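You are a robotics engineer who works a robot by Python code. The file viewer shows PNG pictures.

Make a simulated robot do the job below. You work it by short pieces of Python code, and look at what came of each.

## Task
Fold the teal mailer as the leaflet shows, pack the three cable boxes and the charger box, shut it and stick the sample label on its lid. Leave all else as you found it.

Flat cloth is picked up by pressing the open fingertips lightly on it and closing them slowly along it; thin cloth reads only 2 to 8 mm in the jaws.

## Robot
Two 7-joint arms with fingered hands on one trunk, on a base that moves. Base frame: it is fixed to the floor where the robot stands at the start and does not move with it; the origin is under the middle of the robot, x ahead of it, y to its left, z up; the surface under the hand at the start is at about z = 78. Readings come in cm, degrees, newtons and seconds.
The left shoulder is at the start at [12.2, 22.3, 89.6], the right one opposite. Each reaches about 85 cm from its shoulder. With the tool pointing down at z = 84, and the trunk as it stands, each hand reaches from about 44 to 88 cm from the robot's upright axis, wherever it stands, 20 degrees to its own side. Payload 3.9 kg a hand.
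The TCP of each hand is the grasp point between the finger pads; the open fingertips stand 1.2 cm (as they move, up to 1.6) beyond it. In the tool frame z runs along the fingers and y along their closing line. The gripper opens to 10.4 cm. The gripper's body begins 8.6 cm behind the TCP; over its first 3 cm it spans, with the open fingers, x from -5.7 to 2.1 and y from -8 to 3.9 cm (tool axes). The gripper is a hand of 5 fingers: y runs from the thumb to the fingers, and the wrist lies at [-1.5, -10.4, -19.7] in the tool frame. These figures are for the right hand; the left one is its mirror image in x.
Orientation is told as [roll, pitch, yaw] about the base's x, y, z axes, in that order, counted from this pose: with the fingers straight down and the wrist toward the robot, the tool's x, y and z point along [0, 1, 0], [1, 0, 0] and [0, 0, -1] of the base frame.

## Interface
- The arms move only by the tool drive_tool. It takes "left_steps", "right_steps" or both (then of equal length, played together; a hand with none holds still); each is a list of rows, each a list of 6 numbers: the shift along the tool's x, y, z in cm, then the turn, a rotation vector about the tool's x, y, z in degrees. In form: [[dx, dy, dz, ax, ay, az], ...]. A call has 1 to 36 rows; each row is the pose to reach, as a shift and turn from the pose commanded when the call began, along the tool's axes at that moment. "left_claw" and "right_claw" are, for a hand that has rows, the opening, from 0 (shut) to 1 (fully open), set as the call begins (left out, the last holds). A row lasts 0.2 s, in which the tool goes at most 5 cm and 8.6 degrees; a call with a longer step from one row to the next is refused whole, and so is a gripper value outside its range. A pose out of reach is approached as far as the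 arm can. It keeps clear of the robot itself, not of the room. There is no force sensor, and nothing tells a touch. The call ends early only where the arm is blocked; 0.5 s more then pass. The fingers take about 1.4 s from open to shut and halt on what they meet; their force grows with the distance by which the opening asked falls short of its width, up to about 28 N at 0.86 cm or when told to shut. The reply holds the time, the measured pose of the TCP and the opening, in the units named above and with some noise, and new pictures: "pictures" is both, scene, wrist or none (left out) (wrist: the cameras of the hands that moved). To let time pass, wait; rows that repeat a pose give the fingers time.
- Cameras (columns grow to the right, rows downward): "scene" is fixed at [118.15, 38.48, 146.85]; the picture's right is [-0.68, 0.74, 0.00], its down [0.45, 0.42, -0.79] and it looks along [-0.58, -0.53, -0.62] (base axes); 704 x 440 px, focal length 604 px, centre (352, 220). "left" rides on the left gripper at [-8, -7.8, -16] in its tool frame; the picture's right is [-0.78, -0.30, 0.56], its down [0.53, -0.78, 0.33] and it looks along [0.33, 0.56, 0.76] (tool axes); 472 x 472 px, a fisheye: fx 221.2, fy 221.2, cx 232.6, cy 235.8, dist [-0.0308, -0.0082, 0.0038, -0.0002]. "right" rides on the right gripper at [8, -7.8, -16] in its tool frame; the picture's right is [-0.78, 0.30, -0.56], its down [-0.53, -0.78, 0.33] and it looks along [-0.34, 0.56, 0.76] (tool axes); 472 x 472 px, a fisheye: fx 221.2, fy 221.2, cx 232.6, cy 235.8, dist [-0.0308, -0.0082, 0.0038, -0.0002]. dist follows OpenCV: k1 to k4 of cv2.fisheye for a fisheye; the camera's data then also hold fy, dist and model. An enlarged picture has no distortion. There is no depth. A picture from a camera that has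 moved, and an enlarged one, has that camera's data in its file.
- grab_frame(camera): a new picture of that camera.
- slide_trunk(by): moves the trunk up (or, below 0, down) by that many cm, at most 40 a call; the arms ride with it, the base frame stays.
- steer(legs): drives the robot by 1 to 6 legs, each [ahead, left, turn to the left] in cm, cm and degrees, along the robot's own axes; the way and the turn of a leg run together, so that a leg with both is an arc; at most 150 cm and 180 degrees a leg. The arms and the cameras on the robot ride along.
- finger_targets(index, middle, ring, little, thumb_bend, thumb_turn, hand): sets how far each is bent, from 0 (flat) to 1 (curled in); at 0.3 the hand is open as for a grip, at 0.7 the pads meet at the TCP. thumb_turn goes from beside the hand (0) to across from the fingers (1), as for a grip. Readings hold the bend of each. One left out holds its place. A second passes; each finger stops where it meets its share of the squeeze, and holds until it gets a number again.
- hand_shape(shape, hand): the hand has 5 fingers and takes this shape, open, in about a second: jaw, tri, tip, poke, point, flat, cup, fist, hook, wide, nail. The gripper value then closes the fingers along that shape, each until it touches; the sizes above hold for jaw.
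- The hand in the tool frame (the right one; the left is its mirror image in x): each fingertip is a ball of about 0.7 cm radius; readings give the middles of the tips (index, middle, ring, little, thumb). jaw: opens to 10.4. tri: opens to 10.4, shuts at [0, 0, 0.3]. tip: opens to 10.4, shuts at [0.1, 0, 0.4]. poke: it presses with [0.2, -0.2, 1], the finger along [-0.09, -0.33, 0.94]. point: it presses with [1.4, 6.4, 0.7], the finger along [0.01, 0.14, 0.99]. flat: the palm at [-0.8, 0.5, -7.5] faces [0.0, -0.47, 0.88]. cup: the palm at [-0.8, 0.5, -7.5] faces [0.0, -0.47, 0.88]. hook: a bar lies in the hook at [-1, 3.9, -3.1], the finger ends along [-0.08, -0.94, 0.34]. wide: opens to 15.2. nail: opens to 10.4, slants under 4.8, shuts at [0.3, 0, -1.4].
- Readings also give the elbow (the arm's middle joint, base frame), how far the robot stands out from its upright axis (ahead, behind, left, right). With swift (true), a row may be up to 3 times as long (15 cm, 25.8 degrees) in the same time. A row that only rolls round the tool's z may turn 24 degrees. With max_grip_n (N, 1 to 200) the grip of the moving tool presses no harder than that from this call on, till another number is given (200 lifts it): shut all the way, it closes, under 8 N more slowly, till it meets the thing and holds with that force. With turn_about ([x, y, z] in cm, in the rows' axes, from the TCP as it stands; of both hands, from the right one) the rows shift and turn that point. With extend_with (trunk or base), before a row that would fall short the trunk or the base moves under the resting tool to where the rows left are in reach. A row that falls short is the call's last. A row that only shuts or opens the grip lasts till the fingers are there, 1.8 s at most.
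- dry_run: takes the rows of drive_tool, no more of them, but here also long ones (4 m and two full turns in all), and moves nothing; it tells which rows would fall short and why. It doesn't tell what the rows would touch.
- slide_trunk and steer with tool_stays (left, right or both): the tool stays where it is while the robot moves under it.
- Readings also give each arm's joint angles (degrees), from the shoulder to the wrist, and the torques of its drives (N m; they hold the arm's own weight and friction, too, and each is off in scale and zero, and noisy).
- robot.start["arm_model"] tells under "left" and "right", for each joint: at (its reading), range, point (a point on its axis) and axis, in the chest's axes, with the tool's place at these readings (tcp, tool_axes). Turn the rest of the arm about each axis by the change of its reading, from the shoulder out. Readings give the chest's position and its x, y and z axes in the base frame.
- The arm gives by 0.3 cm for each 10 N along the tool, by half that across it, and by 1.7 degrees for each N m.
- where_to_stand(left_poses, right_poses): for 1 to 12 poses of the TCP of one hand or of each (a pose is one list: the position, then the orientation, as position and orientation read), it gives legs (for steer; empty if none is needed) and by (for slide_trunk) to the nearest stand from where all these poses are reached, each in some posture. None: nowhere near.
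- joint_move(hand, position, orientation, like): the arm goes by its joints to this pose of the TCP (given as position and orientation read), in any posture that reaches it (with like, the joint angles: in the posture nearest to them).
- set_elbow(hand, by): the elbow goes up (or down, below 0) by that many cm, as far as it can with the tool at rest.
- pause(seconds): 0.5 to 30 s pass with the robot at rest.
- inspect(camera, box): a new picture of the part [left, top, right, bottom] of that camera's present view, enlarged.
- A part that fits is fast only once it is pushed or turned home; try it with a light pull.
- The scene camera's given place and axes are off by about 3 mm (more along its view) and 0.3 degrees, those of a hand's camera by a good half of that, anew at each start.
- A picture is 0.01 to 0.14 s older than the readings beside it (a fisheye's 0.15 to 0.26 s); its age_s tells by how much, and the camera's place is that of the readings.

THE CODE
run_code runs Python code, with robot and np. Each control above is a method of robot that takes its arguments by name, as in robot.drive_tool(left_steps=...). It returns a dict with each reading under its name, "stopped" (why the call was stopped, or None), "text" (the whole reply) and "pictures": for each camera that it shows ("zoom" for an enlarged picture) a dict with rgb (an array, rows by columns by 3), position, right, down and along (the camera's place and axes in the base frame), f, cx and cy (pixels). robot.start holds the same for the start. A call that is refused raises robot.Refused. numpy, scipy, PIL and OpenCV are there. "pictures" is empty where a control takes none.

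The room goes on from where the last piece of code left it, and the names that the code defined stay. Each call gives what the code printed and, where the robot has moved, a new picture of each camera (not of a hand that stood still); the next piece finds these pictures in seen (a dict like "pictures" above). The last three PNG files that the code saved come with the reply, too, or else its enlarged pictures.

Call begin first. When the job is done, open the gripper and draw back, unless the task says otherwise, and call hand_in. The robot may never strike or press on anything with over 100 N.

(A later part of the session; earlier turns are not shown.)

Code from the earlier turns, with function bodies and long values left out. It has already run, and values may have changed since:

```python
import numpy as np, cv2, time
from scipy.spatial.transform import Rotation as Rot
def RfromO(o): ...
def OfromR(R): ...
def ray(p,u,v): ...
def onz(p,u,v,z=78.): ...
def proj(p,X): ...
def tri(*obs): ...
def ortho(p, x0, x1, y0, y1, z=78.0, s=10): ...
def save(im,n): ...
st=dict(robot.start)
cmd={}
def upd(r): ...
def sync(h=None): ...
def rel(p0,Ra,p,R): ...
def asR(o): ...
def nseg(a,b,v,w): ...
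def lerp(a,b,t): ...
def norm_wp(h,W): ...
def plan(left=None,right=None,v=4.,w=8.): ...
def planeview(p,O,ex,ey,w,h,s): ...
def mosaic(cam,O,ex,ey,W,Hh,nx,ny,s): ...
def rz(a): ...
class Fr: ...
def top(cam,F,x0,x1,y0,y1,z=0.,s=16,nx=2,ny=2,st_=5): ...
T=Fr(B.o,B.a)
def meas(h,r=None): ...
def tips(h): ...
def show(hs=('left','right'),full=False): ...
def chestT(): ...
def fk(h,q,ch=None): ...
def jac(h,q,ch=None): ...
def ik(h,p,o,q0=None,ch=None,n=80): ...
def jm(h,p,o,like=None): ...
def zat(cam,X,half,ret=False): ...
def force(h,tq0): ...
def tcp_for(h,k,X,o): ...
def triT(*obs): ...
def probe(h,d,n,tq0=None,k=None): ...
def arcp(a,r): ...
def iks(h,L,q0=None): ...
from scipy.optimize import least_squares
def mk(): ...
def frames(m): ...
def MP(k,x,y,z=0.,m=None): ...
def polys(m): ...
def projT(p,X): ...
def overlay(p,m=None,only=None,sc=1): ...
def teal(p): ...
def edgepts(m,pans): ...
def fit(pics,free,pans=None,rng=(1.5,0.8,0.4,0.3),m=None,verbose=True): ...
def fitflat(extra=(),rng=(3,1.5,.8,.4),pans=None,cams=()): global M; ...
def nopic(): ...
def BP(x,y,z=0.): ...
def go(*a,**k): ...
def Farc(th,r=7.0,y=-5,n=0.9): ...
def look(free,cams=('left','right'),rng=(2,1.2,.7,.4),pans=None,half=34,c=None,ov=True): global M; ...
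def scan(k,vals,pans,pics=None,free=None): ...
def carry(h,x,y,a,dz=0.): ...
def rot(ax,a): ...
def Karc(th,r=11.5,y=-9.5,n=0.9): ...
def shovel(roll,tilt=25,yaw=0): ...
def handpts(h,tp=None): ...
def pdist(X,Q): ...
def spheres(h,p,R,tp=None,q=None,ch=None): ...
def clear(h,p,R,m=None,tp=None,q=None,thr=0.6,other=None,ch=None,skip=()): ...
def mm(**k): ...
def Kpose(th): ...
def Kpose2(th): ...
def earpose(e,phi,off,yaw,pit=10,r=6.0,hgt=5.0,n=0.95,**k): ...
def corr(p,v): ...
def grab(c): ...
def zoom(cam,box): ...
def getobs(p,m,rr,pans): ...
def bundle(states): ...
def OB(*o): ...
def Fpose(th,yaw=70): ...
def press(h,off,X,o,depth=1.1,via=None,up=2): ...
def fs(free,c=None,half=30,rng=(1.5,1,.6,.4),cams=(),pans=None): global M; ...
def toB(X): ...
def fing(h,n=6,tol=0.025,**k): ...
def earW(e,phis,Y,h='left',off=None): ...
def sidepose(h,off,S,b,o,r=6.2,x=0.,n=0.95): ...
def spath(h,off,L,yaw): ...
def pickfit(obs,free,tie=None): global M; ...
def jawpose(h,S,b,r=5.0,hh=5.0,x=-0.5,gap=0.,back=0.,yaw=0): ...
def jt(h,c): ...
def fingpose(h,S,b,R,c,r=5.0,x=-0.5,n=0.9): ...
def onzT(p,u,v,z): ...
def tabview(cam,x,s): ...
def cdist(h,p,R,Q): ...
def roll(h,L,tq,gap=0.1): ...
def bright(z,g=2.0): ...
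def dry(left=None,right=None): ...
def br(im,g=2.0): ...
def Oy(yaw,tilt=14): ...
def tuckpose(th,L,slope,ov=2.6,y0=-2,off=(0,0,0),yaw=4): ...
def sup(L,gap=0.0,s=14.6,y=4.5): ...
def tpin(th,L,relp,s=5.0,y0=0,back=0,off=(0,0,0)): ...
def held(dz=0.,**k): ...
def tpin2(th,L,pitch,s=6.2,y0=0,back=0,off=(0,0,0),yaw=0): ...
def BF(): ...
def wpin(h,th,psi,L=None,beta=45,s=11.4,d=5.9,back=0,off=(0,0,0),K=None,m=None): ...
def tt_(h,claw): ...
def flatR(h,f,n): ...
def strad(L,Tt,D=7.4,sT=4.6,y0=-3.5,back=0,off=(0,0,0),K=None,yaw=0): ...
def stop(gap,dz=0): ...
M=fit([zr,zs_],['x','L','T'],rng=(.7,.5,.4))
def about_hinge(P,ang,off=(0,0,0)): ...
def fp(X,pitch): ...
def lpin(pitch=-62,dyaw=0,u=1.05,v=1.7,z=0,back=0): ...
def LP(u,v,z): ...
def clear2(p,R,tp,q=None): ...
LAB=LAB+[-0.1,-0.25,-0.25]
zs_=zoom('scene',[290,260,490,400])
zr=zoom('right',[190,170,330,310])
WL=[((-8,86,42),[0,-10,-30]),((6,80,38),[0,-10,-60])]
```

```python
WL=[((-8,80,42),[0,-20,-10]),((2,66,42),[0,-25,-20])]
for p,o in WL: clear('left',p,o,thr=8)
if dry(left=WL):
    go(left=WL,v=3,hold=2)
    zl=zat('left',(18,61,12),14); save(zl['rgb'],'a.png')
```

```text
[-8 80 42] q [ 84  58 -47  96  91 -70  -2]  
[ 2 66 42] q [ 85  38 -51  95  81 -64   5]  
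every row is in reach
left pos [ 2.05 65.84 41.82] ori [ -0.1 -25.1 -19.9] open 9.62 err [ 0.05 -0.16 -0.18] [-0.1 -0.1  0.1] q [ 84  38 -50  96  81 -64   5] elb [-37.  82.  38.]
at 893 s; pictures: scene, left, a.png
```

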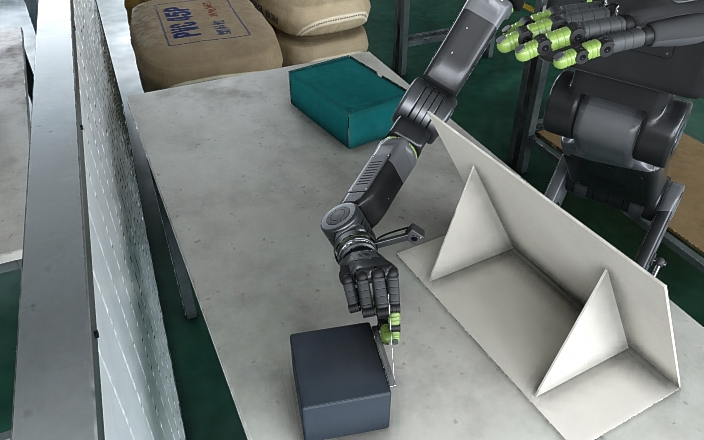

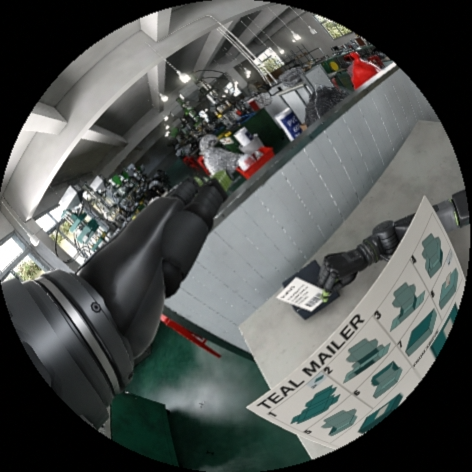

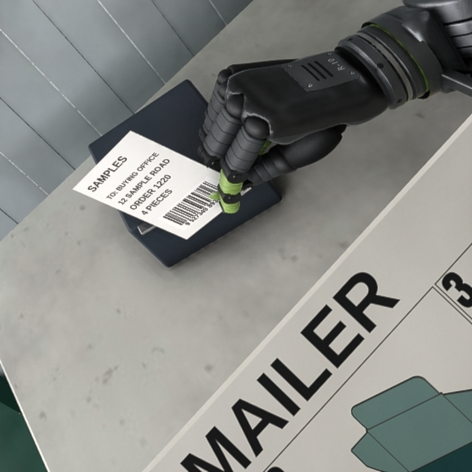

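```python
LW,LL=7.5,11.3
LC={'BR':(0,0),'BL':(0,LW),'TL':(LL,LW),'TR':(LL,0)}
def labfit(obs,R0,t0,extra=None):
    def pose(v): return Rot.from_rotvec(v[:3]).as_matrix()@R0,t0+v[3:]
    def res(v):
        R,t=pose(v); out=[(projT(p,t+R@[*LC[c],0])[0]-uv)*np.linalg.norm(T.P(t)-p['position'])/p['f'] for p,c,uv in obs]
        if extra: out.append(extra(R,t))
        return np.concatenate(out)
    s=least_squares(res,np.zeros(6)); print('res cm',s.fun.round(2)); return pose(s.x)
mid=tips('right')[[0,4]].mean(0)
R0_=np.c_[[0,0.3,0.95],[0.2,0.93,-0.3],[-0.98,0.2,0]]; R0_=Rot.from_matrix(R0_).as_matrix()
RLb,tLb=labfit([(zl,'TL',(72,191)),(zl,'TR',(131,131)),(zl,'BL',(189,239)),(zs_,'TR',(349,108)),(zs_,'BL',(367,377)),(zr,'TR',(301,91))],R0_,mid-[0,1.5,0.5],lambda R,t:[R[:,2]@(mid-t)])
print(RLb.round(2)); print({c:(tLb+RLb@[*LC[c],0]).round(1) for c in LC}); print('tips in label frame',((tips('right')-tLb)@RLb).round(1))
pm,Rm=meas('right'); print('label axes in tool',(Rm.T@RLb).round(2),(Rm.T@(tLb-pm)).round(2))
```

```text
res cm [ 0.1  -0.   -0.06  0.27 -0.08  0.19 -0.24 -0.13 -0.16 -0.11  0.04 -0.13 -0.01]
[[ 0.26  0.36 -0.9 ]
 [ 0.34  0.84  0.43]
 [ 0.91 -0.41  0.09]]
{'BR': array([16.6, 56.8,  7.7]), 'BL': array([19.3, 63.1,  4.6]), 'TL': array([22.1, 66.9, 14.9]), 'TR': array([19.4, 60.6, 18. ])}
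tips in label frame [[ 0.7  2.5  0.5]
 [ 1.8 -3.  -1.6]
 [ 2.  -3.5 -3.3]
 [ 2.1 -3.7 -4.6]
 [ 1.8  2.5 -0.5]]
label axes in tool [[-0.17 -0.16  0.97]
 [ 0.98  0.08  0.19]
 [-0.1   0.98  0.15]] [ 0.45 -1.46 -2.48]
at 893 s; pictures: none, as the robot has not moved
```

```python
GL_R=Rm.T@RLb; GL_t=Rm.T@(tLb-pm)
def labnow():
    p,R=meas('right'); return R@GL_R,p+R@GL_t
def labov(p,R=None,t=None):
    if R is None: R,t=labnow()
    im=np.ascontiguousarray(p['rgb']).copy(); uv=projT(p,np.array([t+R@[*LC[c],0] for c in('BR','BL','TL','TR')]))
    cv2.polylines(im,[np.round(uv*16).astype(np.int32)],True,(255,0,0),1,cv2.LINE_AA,4); return im
p0,R0_=cmd['right']
W=[(p0+[-1.1,-0.6,0.6],R0_),(p0+[-1.6,-3,4],R0_),(p0+[-2,-9,8],R0_)]
q_=None
for p,o in W: q_=clear2(p,o,None,q_)
if dry(right=W):
    go(right=W[:1],v=0.4); go(right=W[1:],v=1.2,hold=2)
    zl=zat('left',labnow()[1]+[1,4,4],14); zs_=zat('scene',labnow()[1]+[1,4,4],16); save(np.hstack([labov(zs_),labov(zl)[16:456]]),'a.png'); print(st['right_fingertips'])
```

```text
[16.6 58.7  8.5] [  35    3   -6   51  113  -48 -106]  elb [-13.  21.  14.] leaf:fore+5.7 gus:cam+2.5 dtop:th+1.9 dside:th+1.9 dfr:th+1.9 bar:thT+1.3 table:wrist+4.7
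[16.1 56.3 11.9] [ 31   5  -4  64 105 -47 -93]  elb [-14.  19.  13.] gus:cam+4.5
[15.7 50.3 15.9] [ 26  11  -1  79 101 -49 -80]  elb [-15.  15.  12.] leaf:cam+5.0
every row is in reach
right pos [16.64 58.79  8.29] ori [ -0.1 -60.8  77.2] open 0.01 err [ 0.05  0.08 -0.18] [-0.2 -0.   0.2] q [  37   12  -26   52  137  -40 -113] elb [-10.  18.  15.]
right pos [15.72 50.3  15.78] ori [ -0.1 -60.8  77.2] open 0.01 err [ 0.03 -0.02 -0.09] [-0.2 -0.   0.2] q [ 31  31 -29  80 137 -30 -96] elb [-9.  7. 16.]
[[0.37, -0.51, 0.02], [-0.89, -0.2, -5.89], [-2.56, -0.39, -6.62], [-3.77, -0.52, -6.99], [-0.74, 0.42, -0.3]]
at 897 s; pictures: scene, right, a.png
```

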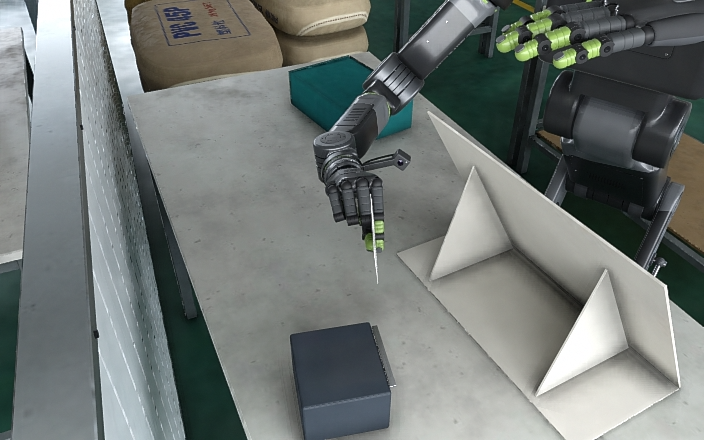

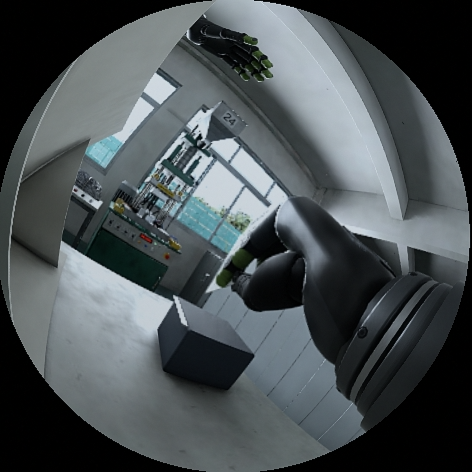

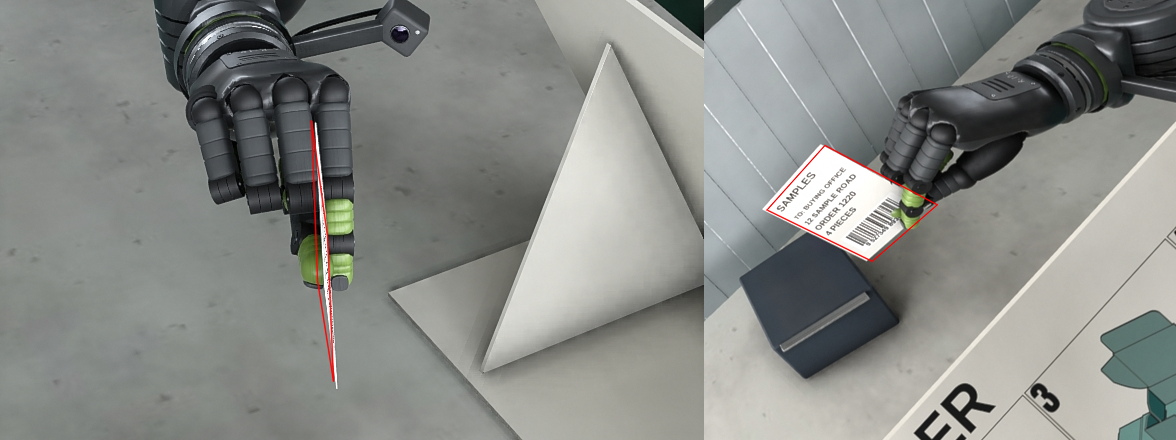

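```python
p0,R0_=cmd['right']
W=[((17,38,22),[0,-45,77]),((16,26,28),[0,-25,70])]
q_=None
for p,o in W: q_=clear2(p,o,None,q_)
if dry(right=W):
    go(right=W,v=2,w=5)
    if T.inv(st['right_elbow'])[2]>24:
        r=upd(robot.steer(legs=[[0,0,-28]])); sync(); print(r['stopped'],chestT()[0],st['robot x, y, heading'][2]+23.1); show()
```

```text
[17 38 22] [ 31  52 -23  94 116 -37 -57]  elb [-8. -3. 23.] 
[16 26 28] [ 34  75 -20 103 108 -49 -30]  elb [-10. -11.  34.] 
every row is in reach
right pos [16.17 25.85 27.76] ori [  0.1 -24.9  69.8] open 0.01 err [ 0.17 -0.15 -0.24] [-0.1  0.1 -0.2] q [ 58  82 -49 103 118 -41 -34] elb [-10. -12.  38.]
None [-44.67  32.22  40.07] 0.6000000000000014
left pos [12.56 40.85 41.87] ori [ -0.1 -25.  -48. ] open 9.62 err [0. 0. 0.] [0. 0. 0.] q [ 84  38 -50  96  81 -64   5] elb [-15.  74.  38.]
right pos [ 6.21 -0.93 27.78] ori [  0.2 -24.7  41.9] open 0.01 err [0. 0. 0.] [0. 0. 0.] q [ 58  82 -49 104 117 -41 -34] elb [-35. -22.  38.]
at 902 s; pictures: scene, right, left
```

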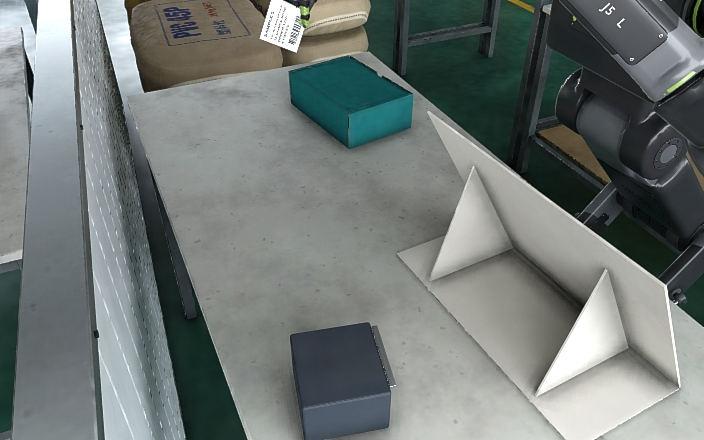

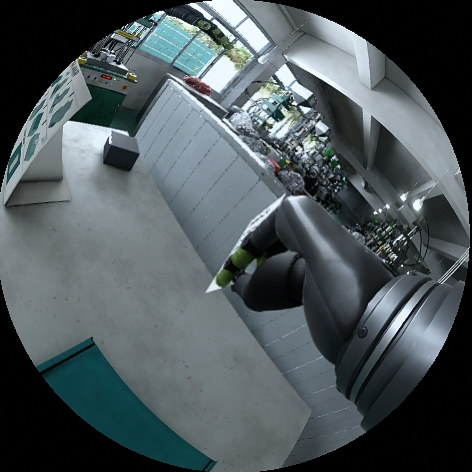

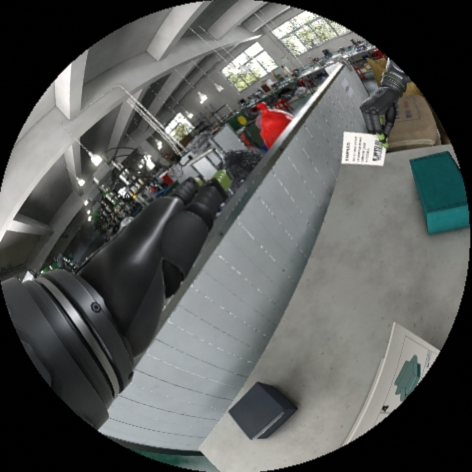

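```python
WL=[((0,68,42),[0,-20,-25])]
if dry(left=WL):
    go(left=WL,v=3.5)
    r=upd(robot.steer(legs=[[-7,-43,0]],tool_stays='right')); sync(); print(r['stopped'],chestT()[0],st['robot x, y, heading'][2]+23.1); show()
    print([l for l in r['text'].split('\n') if not l.startswith(('time','left_','right_','trunk travel','robot x','chest '))])
```

```text
every row is in reach
left pos [-0.02 68.13 42.  ] ori [ -0.1 -20.1 -24.9] open 9.62 err [-0.02  0.13  0.  ] [-0.1 -0.1  0.1] q [ 75  86 -38 112  99 -66   4] elb [-37.  87.  40.]
None [-51.47 -10.82  40.23] 0.6000000000000014
left pos [-6.45 24.93 41.84] ori [ -0.2 -20.1 -24.8] open 9.62 err [0. 0. 0.] [0. 0. 0.] q [ 74  86 -38 112  99 -65   4] elb [-44.  44.  41.]
right pos [ 6.19 -0.96 28.02] ori [  0.  -24.7  42. ] open 0.01 err [0. 0. 0.] [0. 0. 0.] q [ 75  17 -65  95  42 -56  34] elb [-16. -41.  32.]
['stands out: [59.1, 36.9, 61.7, 36.8]']
at 914 s; pictures: scene, left
```

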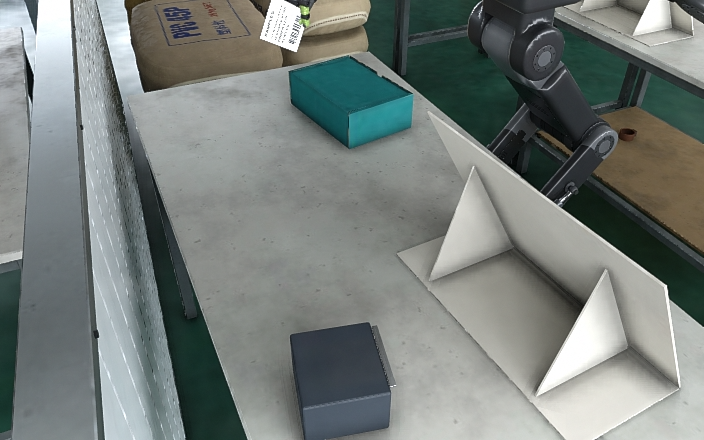

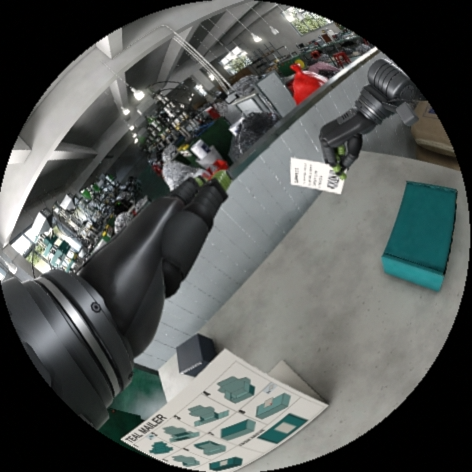

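```python
def labpose(alpha,dz=0.,cx=0.,cy=-2.0,dy=0.):
    Rl,tl=frames(M)['L']; ex=-Rl[:,0]; ez=-Rl[:,2]; ey=np.cross(ez,ex)   # lid: ex to the back, ez up
    c=BP(cx,cy+dy,0); c[2]=0; o_=MP('L',25,0,-0.075); c[2]=o_[2]-(ez[:2]@(c[:2]-o_[:2]))/ez[2]
    a=np.radians(alpha); v=ey*np.cos(a)-ez*np.sin(a); R=np.c_[ex,v,np.cross(ex,v)]
    t=c+ey*LW/2-ex*LL/2-v*LW+[0,0,dz]
    return R,t
def handfor(R,t): Rh=R@GL_R.T; return (t-Rh@GL_t,Rh)
print(toB(MP('L',17,0,-.075)).round(2),toB(MP('L',33,0,-.075)).round(2))
for al in (25,30,35):
    p,R=handfor(*labpose(al)); print(al,OfromR(R).round(0),end=' '); clear('right',p,R,thr=2.5,q=[70,50,-70,90,100,-30,30],skip=('wR','T','iR','eFR','eKR'))
upd(robot.hand_shape(shape='poke',hand='left')); print(st['left_fingertips'])
WR=[handfor(*labpose(45,dz=10)),handfor(*labpose(33,dz=5))]
WL=[((-8,18,30),[0,-15,-50]),((-10,10,21),[0,-15,-70])]
for a_,b_ in zip(WL,WR): clear('left',*a_,thr=3,other=('right',*b_))
if dry(left=WL,right=WR):
    go(left=WL,right=WR,v=2,w=5,hold=2)
    c_=BP(0,-2,11); zl=zat('left',c_,17); zs_=zat('scene',c_,19); zr=grab('right'); save(np.hstack([labov(zs_),labov(zl)[16:456],labov(zr)[16:456]]),'a.png')
```

```text
[8.59 0.   8.56] [-7.4  0.   8. ]
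25 [ 73. -10.  18.] [-11.9 -14.8  10.3] q [ 10  39 -32 105 115 -35  -8]  F:th+2.1 | L:lit-0.9,litK-0.8,litT-0.3 | SR:palm-0.6,litK-0.3,ringK+1.4 | sR:litK-0.9,palm-0.7,litT+0.9
30 [68. -9. 19.] [-12.  -14.6  10.7] q [ 17  45 -41 109 111 -27  -2]  L:lit-0.0,litK+0.4,ring+0.6 | SR:litK+0.4,palm+0.6,litT+1.8 | sR:litK+0.0,palm+0.5,litT+1.3
35 [63. -8. 19.] [-12.  -14.3  11.1] q [ 27  51 -54 112 105 -20   8]  L:lit+0.8,ring+1.3,litK+1.5 | SR:litK+1.4,palm+1.9 | sR:litK+1.1,palm+1.8,litT+2.1
[[-0.21, 0.37, 0.41], [0.92, -0.33, -4.16], [2.39, -0.78, -5.21], [3.78, -0.89, -5.53], [-1.01, 0.01, -3.91]]
[-8 18 30] q [ 61  83 -45 115 111 -56 -22]  
[-10  10  21] q [ 53  72 -50 117 111 -54 -39]  
every row is in reach
left pos [-10.17   9.86  21.13] ori [  0.2 -14.8 -70. ] open 0.0 err [-0.17 -0.14  0.13] [ 0.3 -0.1  0.1] q [ 54  73 -50 117 111 -53 -39] elb [-38.  42.  34.]
right pos [-12.01 -14.61  15.8 ] ori [65.4 -8.7 19.1] open 0.01 err [ 0.02 -0.19 -0.13] [ 0.3  0.1 -0.1] q [ 26  52 -48 117  99 -23  19] elb [-37. -58.  21.]
at 919 s; pictures: scene, right, left, a.png
```

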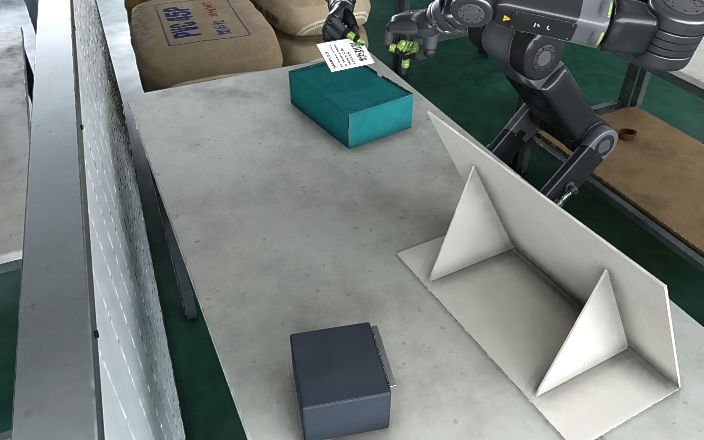

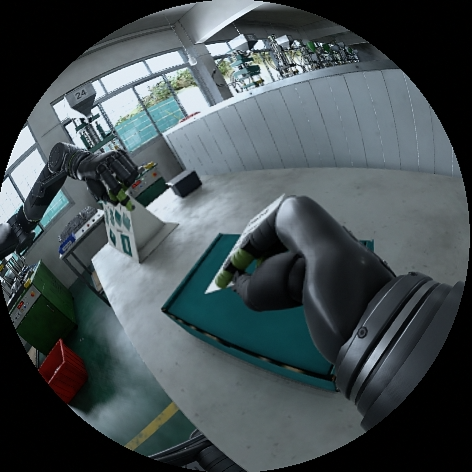

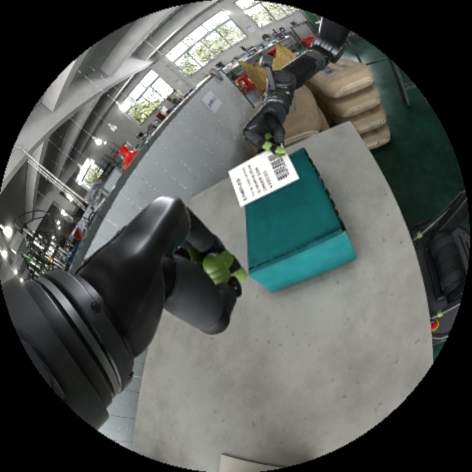

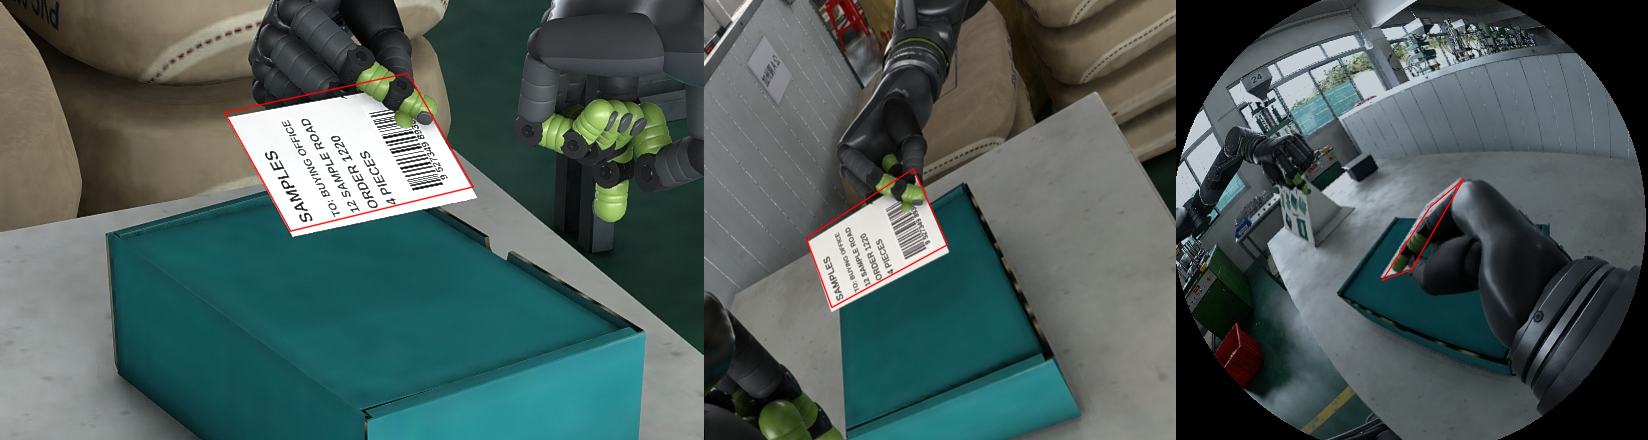

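```python
R_,t_=labnow()
R2_,t2_=labfit([(zs_,'TR',(227,117)),(zs_,'TL',(292,237)),(zs_,'BL',(477,198)),(zl,'TR',(102,256)),(zl,'TL',(127,327)),(zl,'BL',(245,267)),(zr,'BL',(205,293)),(zr,'TR',(284,194))],R_,t_)
print({c:toB(t2_+R2_@[*LC[c],0]).round(1) for c in LC}); print({c:toB(t_+R_@[*LC[c],0]).round(1) for c in LC})
m_save=dict(M); M.update(SL=90,SR=90)
pickfit([(zs_,('SL',8.5,21.2),(368,420)),(zs_,('SL',-8.5,21.2),(644,335)),(zs_,('SR',8.5,-21.2),(107,234)),(zl,('SL',-8.5,21.2),(353,374)),(zl,('SR',-8.5,-21.2),(260,199)),(zr,('SL',-8.5,21.2),(161,309)),(zr,('SL',8.5,21.2),(220,233))],['x','y','a','z'])
print(m_save['x'],m_save['y'],m_save['a'])
zc=zat('scene',BP(0,0,6),20); save(np.hstack([overlay(zs_),overlay(zl)[16:456],overlay(zr)[16:456]]),'a.png')
```

```text
res cm [ 0.08 -0.07 -0.05 -0.02 -0.06 -0.11  0.02  0.07 -0.01  0.03 -0.08  0.06 -0.02  0.15 -0.02  0.12]
{'BR': array([-5.8, -4.1, 16.8]), 'BL': array([-5.5,  2.1, 12.7]), 'TL': array([ 5.8,  1.9, 13.2]), 'TR': array([ 5.5, -4.3, 17.3])}
{'BR': array([-5.8, -4.7, 17. ]), 'BL': array([-5.7,  1.6, 13. ]), 'TL': array([ 5.6,  1.6, 13.3]), 'TR': array([ 5.5, -4.8, 17.4])}
{'x': -8.1, 'y': -11.7, 'a': 9.5, 'z': -0.4} [-0.3  0.6 -0.  -3.8  2.4  2.1 -2.8  1.5 -0.5  0.1  0.5  2.6  0.1  2.2]
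-7.9617087392081745 -11.467342053787473 9.574066400599841
at 919 s; pictures: a.png
```

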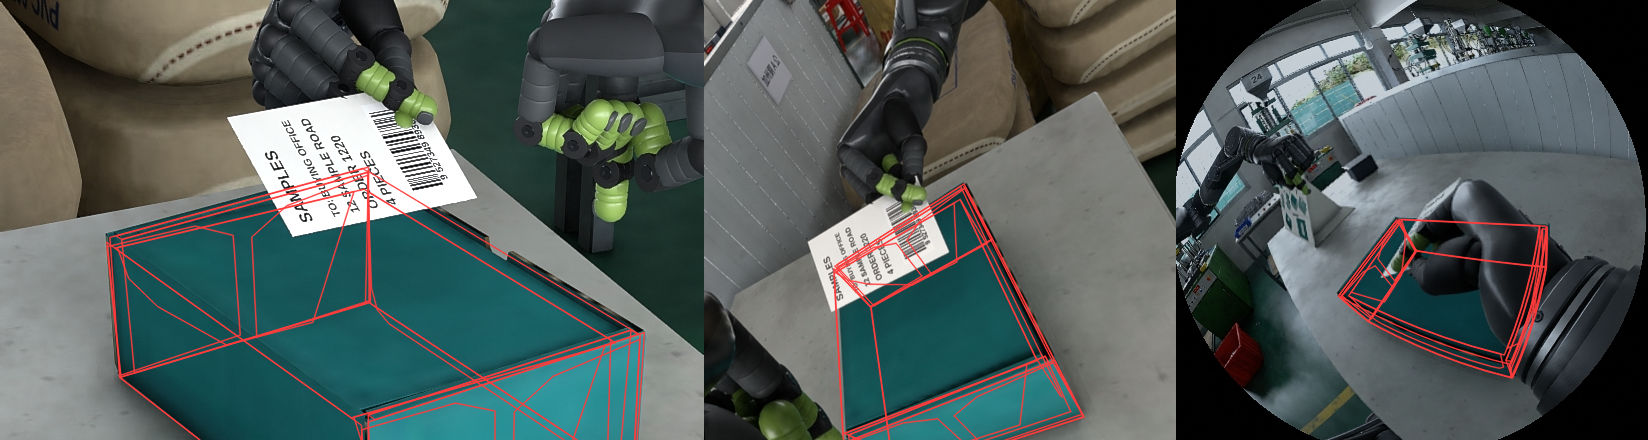

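```python
M.update(x=-8.05,y=-11.6,a=9.55,z=0)
pm,Rm=meas('right'); GL_R=Rm.T@R2_; GL_t=Rm.T@(t2_-pm)
kL=np.array(st['left_fingertips'][0]); oP_=asR(OB(0,-12,-80))
def pokeL(X): return (np.array(X)-oP_@kL,oP_)
Rl_,tl_=labpose(34); pin=tl_+Rl_@[LL/2,6.4,0.78]; print(toB(pin))
P_=handfor(Rl_,tl_); clear('right',*P_,thr=1.5,skip=('wR','T','iR','eFR','eKR')); clear('left',*pokeL(pin),thr=1.5,other=('right',*P_))
WR=[handfor(*labpose(34,dz=2)),handfor(*labpose(34,dz=0.3))]; WL=[pokeL(pin+[0,7,7]),pokeL(pin+[0,3,4])]
if dry(left=WL,right=WR):
    go(left=WL,right=WR,v=1.2,w=4,hold=3)
    c_=BP(0,-1,9); zl=zat('left',c_,12); zs_=zat('scene',c_,14); save(np.hstack([labov(zs_),labov(zl)[16:456]]),'a.png')
    R_,t_=labnow(); print({c:toB(t_+R_@[*LC[c],0]).round(1) for c in LC})
```

```text
[-0.04  1.27  9.52]
[-12.1 -15.1  11.2] q [ 17  45 -39 110 103 -30   7]  L:lit+0.8,ring+1.3,litK+1.3 | SR:litK+1.0 | sR:litK+0.8
[ -8.1 -10.2   9.8] q [ 54  38 -67 110  68 -49  -8]  L:idxT+0.4 | OTHER idx-idx 2.9
every row is in reach
left pos [-8.25 -7.43 14.  ] ori [  0.  -12.  -70.5] open 0.0 err [-0.15 -0.23  0.21] [ 0.  -0.  -0.1] q [ 59  44 -67 115  75 -50  -8] elb [-27.  33.  27.]
right pos [-12.12 -15.24  11.4 ] ori [65.2 -8.2 20.3] open 0.01 err [-0.03 -0.17 -0.13] [ 0.2 -0.2  0.2] q [ 21  48 -44 111 106 -27   5] elb [-39. -57.  19.]
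{'BR': array([-5.9, -4.6, 12.4]), 'BL': array([-5.7,  1.6,  8.3]), 'TL': array([5.6, 1.6, 8.7]), 'TR': array([ 5.4, -4.6, 12.9])}
at 924 s; pictures: scene, right, left, a.png
```

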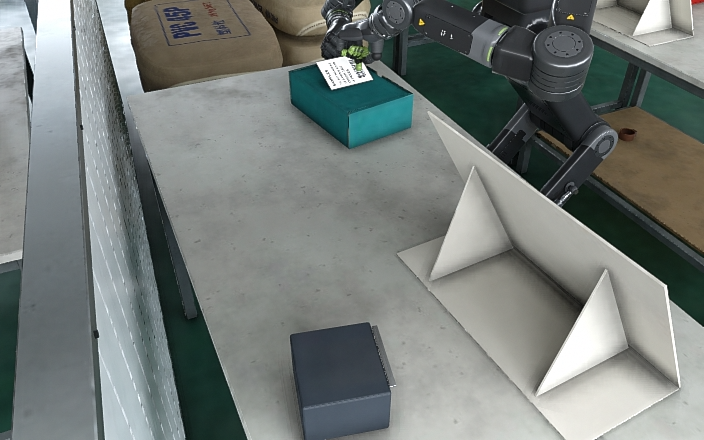

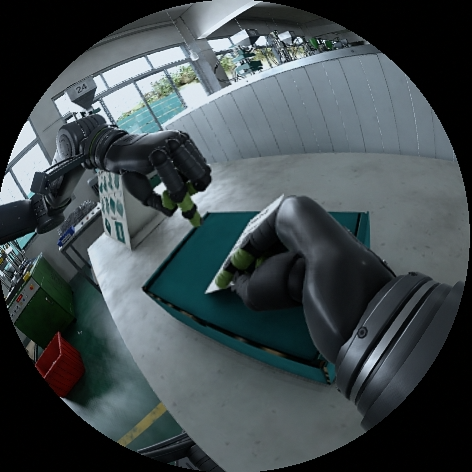

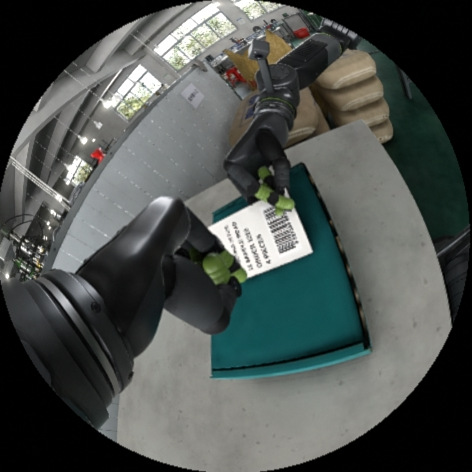

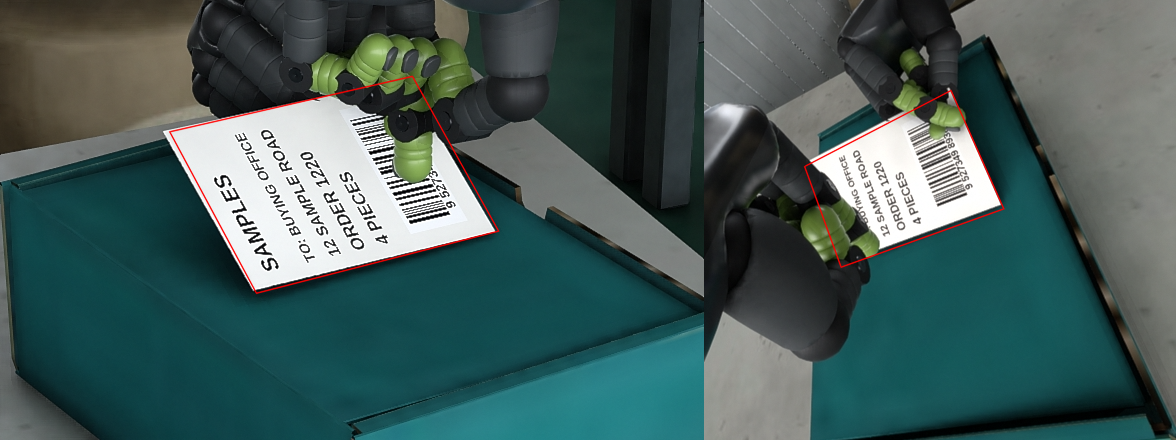

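```python
go(right=[handfor(*labpose(34,dz=-0.05))],v=0.2,hold=2)
pin=tl_+Rl_@[LL/2-0.5,6.5,0.75]
go(left=[pokeL(pin+[0.1,0.5,1.2]),pokeL(pin+[0.1,0.2,-0.1])],v=0.6,hold=3); print(toB(tips('left')[0]),toB(pin)); show(['right'])
c_=BP(0,-1,9); zs_=zat('scene',c_,12); zr=zoom('right',[150,190,300,340]); save(np.hstack([labov(zs_),br(zr['rgb'],1.6)[16:456]]),'a.png')
```

```text
right pos [-12.11 -15.3   11.15] ori [65.3 -8.3 20.2] open 0.01 err [-0.03 -0.23 -0.03] [ 0.4 -0.3  0.1] q [ 21  48 -45 111 108 -26   4] elb [-39. -57.  19.]
left pos [ -8.82 -10.18   9.79] ori [  0.  -12.  -70.5] open 0.0 err [-0.32 -0.15  0.2 ] [ 0.  -0.  -0.1] q [ 55  39 -70 112  68 -47  -7] elb [-26.  31.  25.]
[-0.75  1.43  9.53] [-0.54  1.34  9.43]
right pos [-12.11 -15.3   11.15] ori [65.4 -8.2 20.1] open 0.01 err [-0.03 -0.23 -0.03] [ 0.4 -0.1 -0. ] q [ 21  48 -45 111 108 -26   4] elb [-38. -57.  19.]
at 928 s; pictures: scene, left, a.png
```

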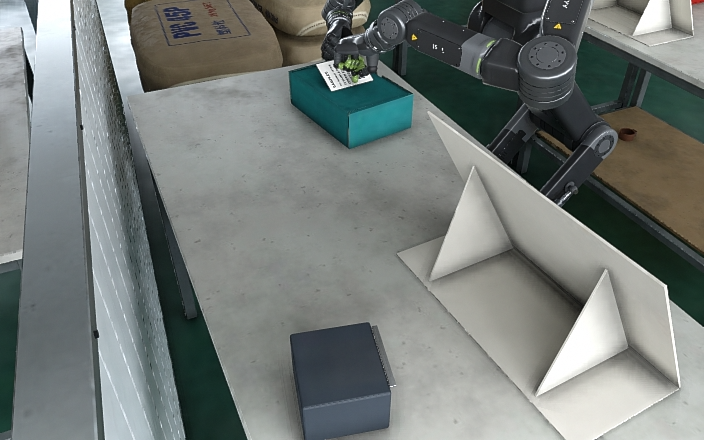

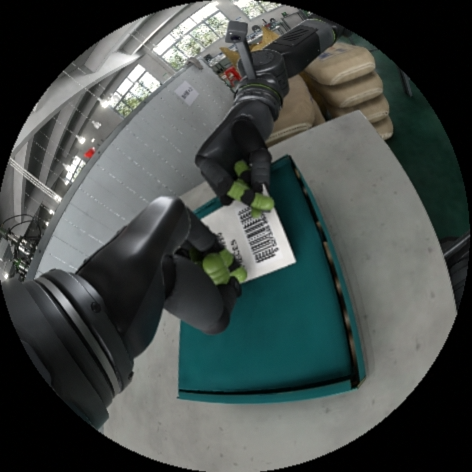

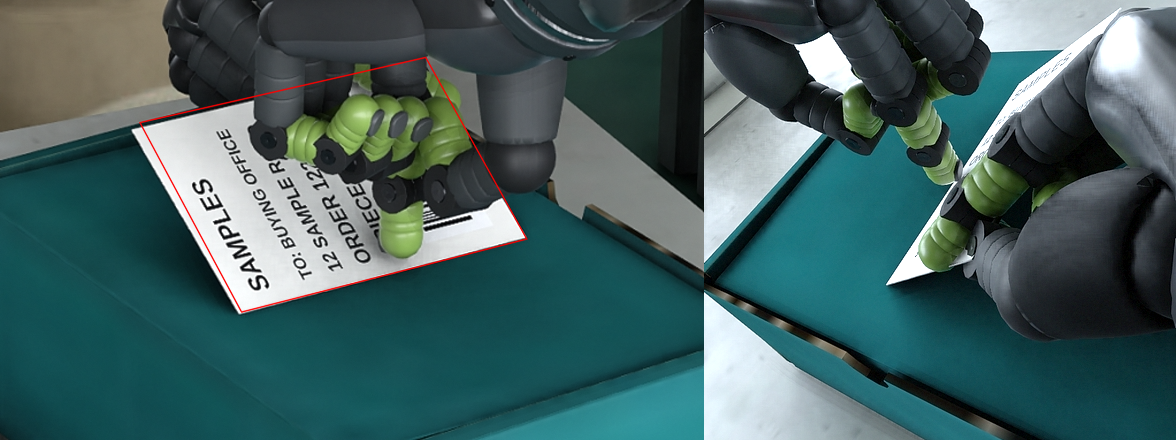

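```python
pL0,RL0=cmd['left']
go(left=[(pL0+[0,0,-0.25],RL0)],v=0.15,hold=2); print(toB(tips('left')[0]))
pL0,RL0=cmd['left']
go(left=[(pL0+[0,0,-0.2],RL0),(pL0+[0,0,-0.4],RL0),(pL0+[0,0,-0.55],RL0)],right=[cmd['right']]*3,v=0.3,rc=0.45,hold=5); print(toB(tips('left')[0]),toB(tips('right')).round(1))
c_=BP(0,-1,9); zs_=zat('scene',c_,12); zr=zoom('right',[150,190,300,340]); save(np.hstack([zs_['rgb'],br(zr['rgb'],1.6)[16:456]]),'a.png')
```

```text
left pos [ -8.75 -10.12   9.77] ori [  0.  -12.2 -70.7] open 0.0 err [-0.24 -0.1   0.43] [-0.2 -0.1 -0.2] q [ 55  39 -70 112  68 -47  -7] elb [-26.  30.  24.]
[-0.67  1.47  9.51]
left pos [ -8.86 -10.14   9.26] ori [  0.1 -12.2 -70.7] open 0.0 err [-0.36 -0.11  0.47] [-0.2 -0.2 -0.2] q [ 55  39 -70 111  68 -46  -7] elb [-27.  31.  25.]
right pos [-12.26 -15.29  11.1 ] ori [65.2 -8.2 20.2] open 4.72 err [-0.18 -0.22 -0.08] [ 0.2 -0.2  0.1] q [ 21  48 -45 111 108 -26   4] elb [-38. -57.  19.]
[-0.74  1.39  8.93] [[ -1.9  -2.   11.4]
 [ -4.5  -7.6  12.2]
 [ -4.3  -9.1  11.1]
 [ -4.2 -10.1  10.4]
 [ -7.8  -3.3  10.6]]
at 931 s; pictures: scene, right, left, a.png
```

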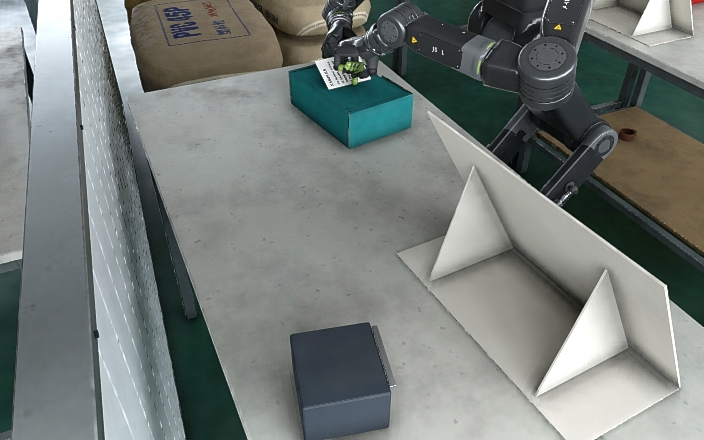

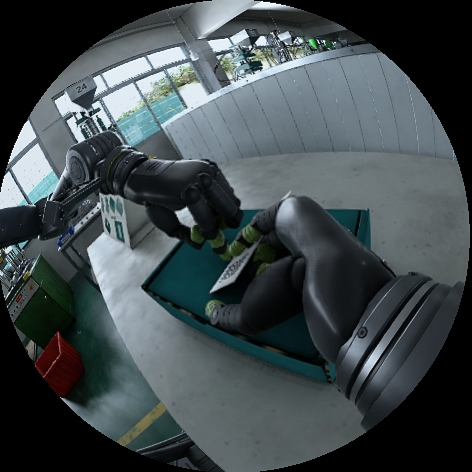

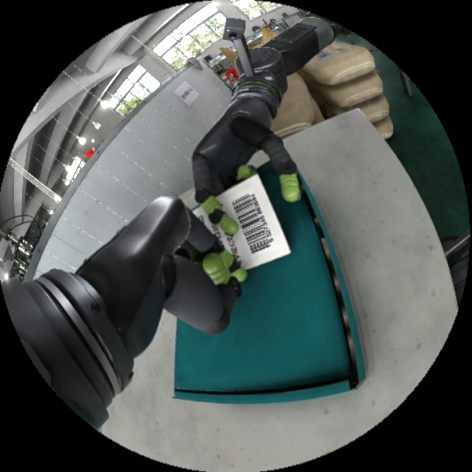

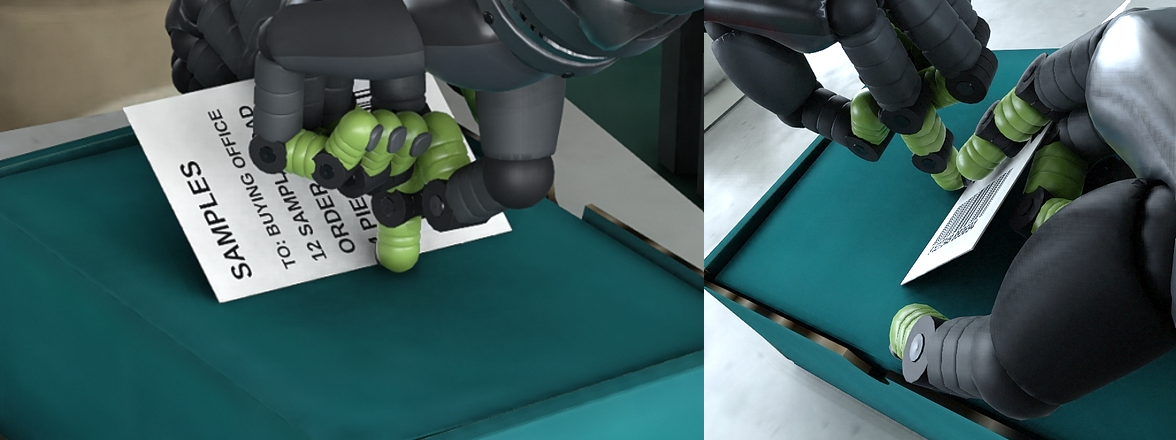

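```python
fing('right',index=0.08); print(toB(tips('right')).round(1))
c_=BP(0,-1,9); zs_=zat('scene',c_,12); zr=zoom('right',[150,160,330,340]); save(np.hstack([zs_['rgb'],br(zr['rgb'],1.6)[16:456]]),'a.png')
```

```text
right [0.08, 0.93, 0.95, 0.96, 0.51, 0.99] [[1.02, 8.67, -1.4], [-0.8, -0.32, -4.82], [-2.53, -0.69, -5.6], [-3.55, -0.83, -6.23], [-0.07, -3.2, 0.24]]
[[  3.8  -2.2  13.7]
 [ -4.2  -7.6  12.2]
 [ -4.2  -9.1  10.9]
 [ -4.  -10.1  10.3]
 [ -7.8  -3.3  10.4]]
at 935 s; pictures: scene, right, a.png
```

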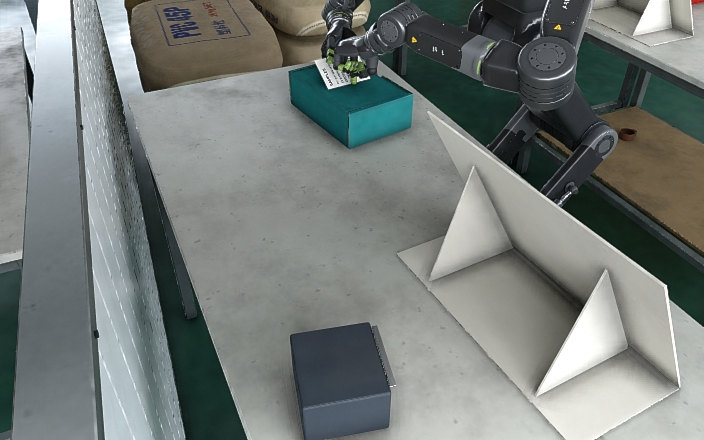

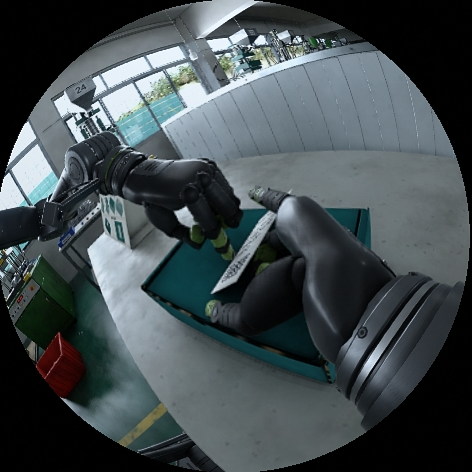

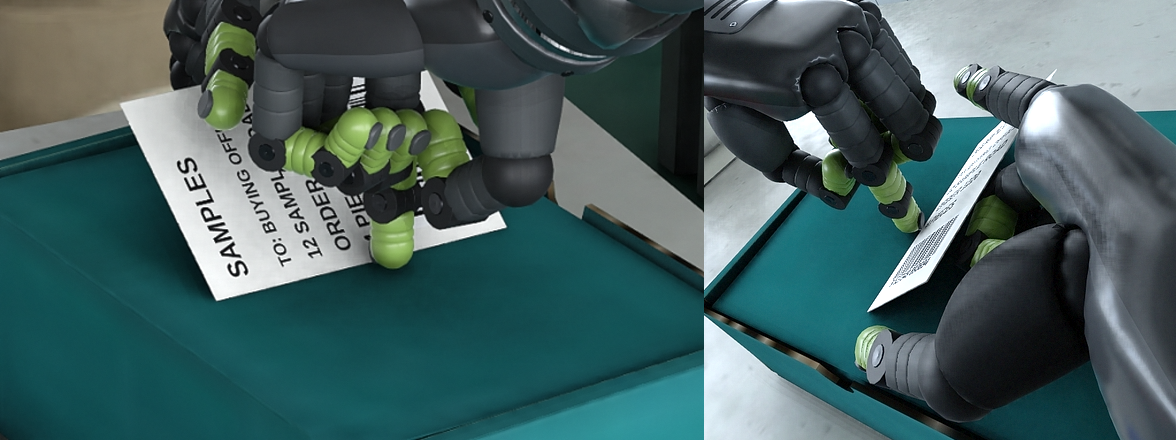

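```python
bx=rz(M['a']); pR,RR=cmd['right']
go(right=[(pR+bx@[0,-2,0.1],RR),(pR+bx@[-0.3,-5,0.4],RR)],v=0.35,hold=3)
c_=BP(0,-1,9); zs_=zat('scene',c_,12); zr=zoom('right',[130,160,330,360]); save(np.hstack([zs_['rgb'],br(zr['rgb'],1.6)[16:456]]),'a.png')
```

```text
right pos [-11.38 -20.18  11.38] ori [65.4 -7.9 20.1] open 10.76 err [ 0.17 -0.13 -0.2 ] [ 0.3  0.2 -0. ] q [ 16  52 -36 108 118 -34  -6] elb [-41. -58.  20.]
at 939 s; pictures: scene, right, a.png
```

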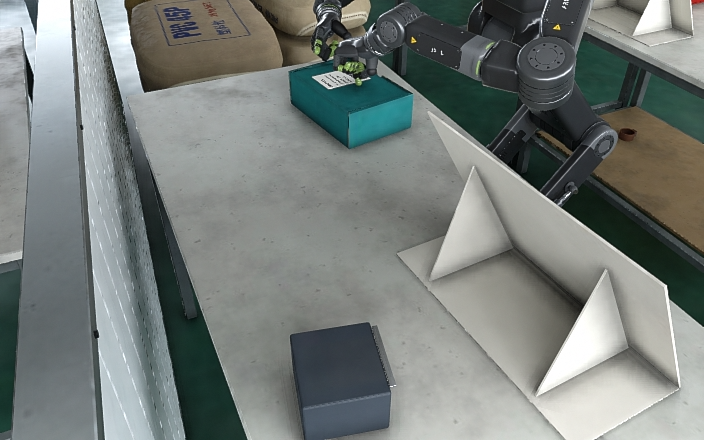

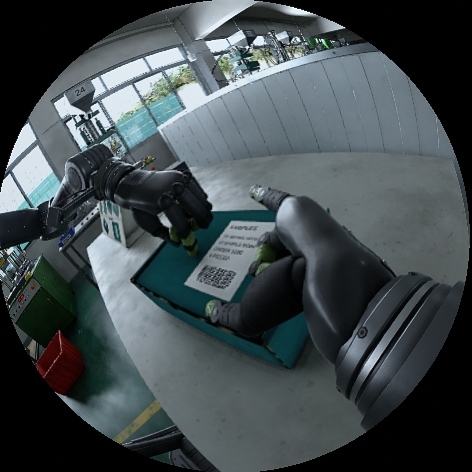

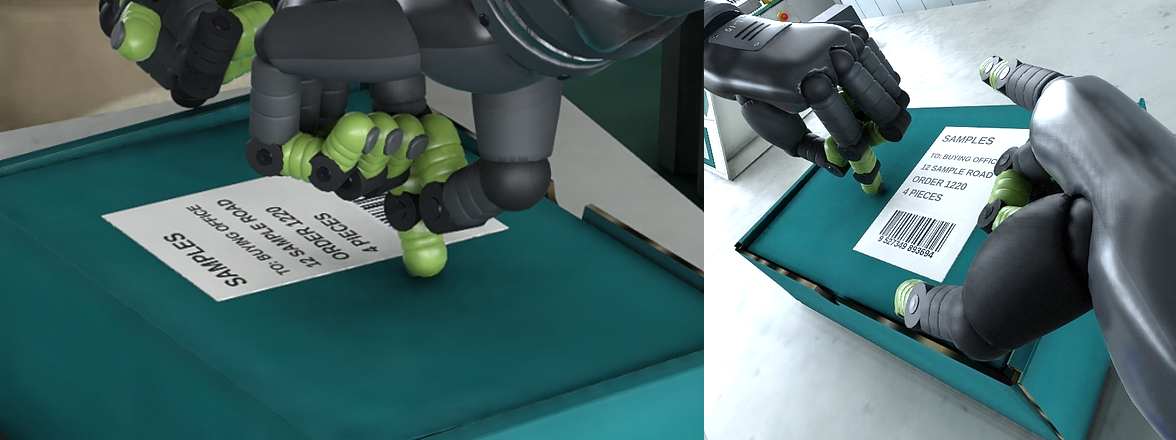

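```python
print(st['left_fingertips'][0]); pR,RR=cmd['right']; pL0,RL0=cmd['left']
go(left=[(pL0+[0,0,2],RL0),(pL0+bx@[-1,9,8],RL0)],right=[(pR+bx@[0,-2,2],RR),(pR+bx@[0,-8,9],RR)],v=2)
WR=[((-10,-30,22),[0,-5,75])]
clear('right',*WR[0],thr=3,other=('left',*cmd['left']))
if dry(right=WR): go(right=WR,v=3,hold=2)
ims=[top(c,BF(),-11,11,-15,15,z=8.2,s=19) for c in('left','scene','right')]; save(np.hstack([br(i,1.3) for i in ims]),'a.png')
```

```text
[-0.37, -1.03, -0.16]
left pos [-11.18  -1.41  16.94] ori [  0.1 -12.1 -70.7] open 0.0 err [-0.2  -0.09  0.15] [-0.1 -0.1 -0.2] q [ 58  56 -62 123  84 -51 -13] elb [-31.  38.  30.]
right pos [-10.12 -28.15  20.48] ori [65.4 -7.8 20.1] open 10.76 err [ 0.1  -0.21 -0.1 ] [ 0.3  0.2 -0. ] q [ 17  64 -24 110 130 -42  -3] elb [-42. -63.  26.]
[-10 -30  22] q [ 53  60 -40 115  99 -74 -28]  
every row is in reach
right pos [-10.02 -30.18  21.76] ori [ 0.  -5.2 74.8] open 10.75 err [-0.02 -0.18 -0.24] [ 0.2 -0.1 -0.2] q [ 49  59 -35 116  98 -76 -28] elb [-33. -60.  29.]
at 944 s; pictures: scene, right, left, a.png
```

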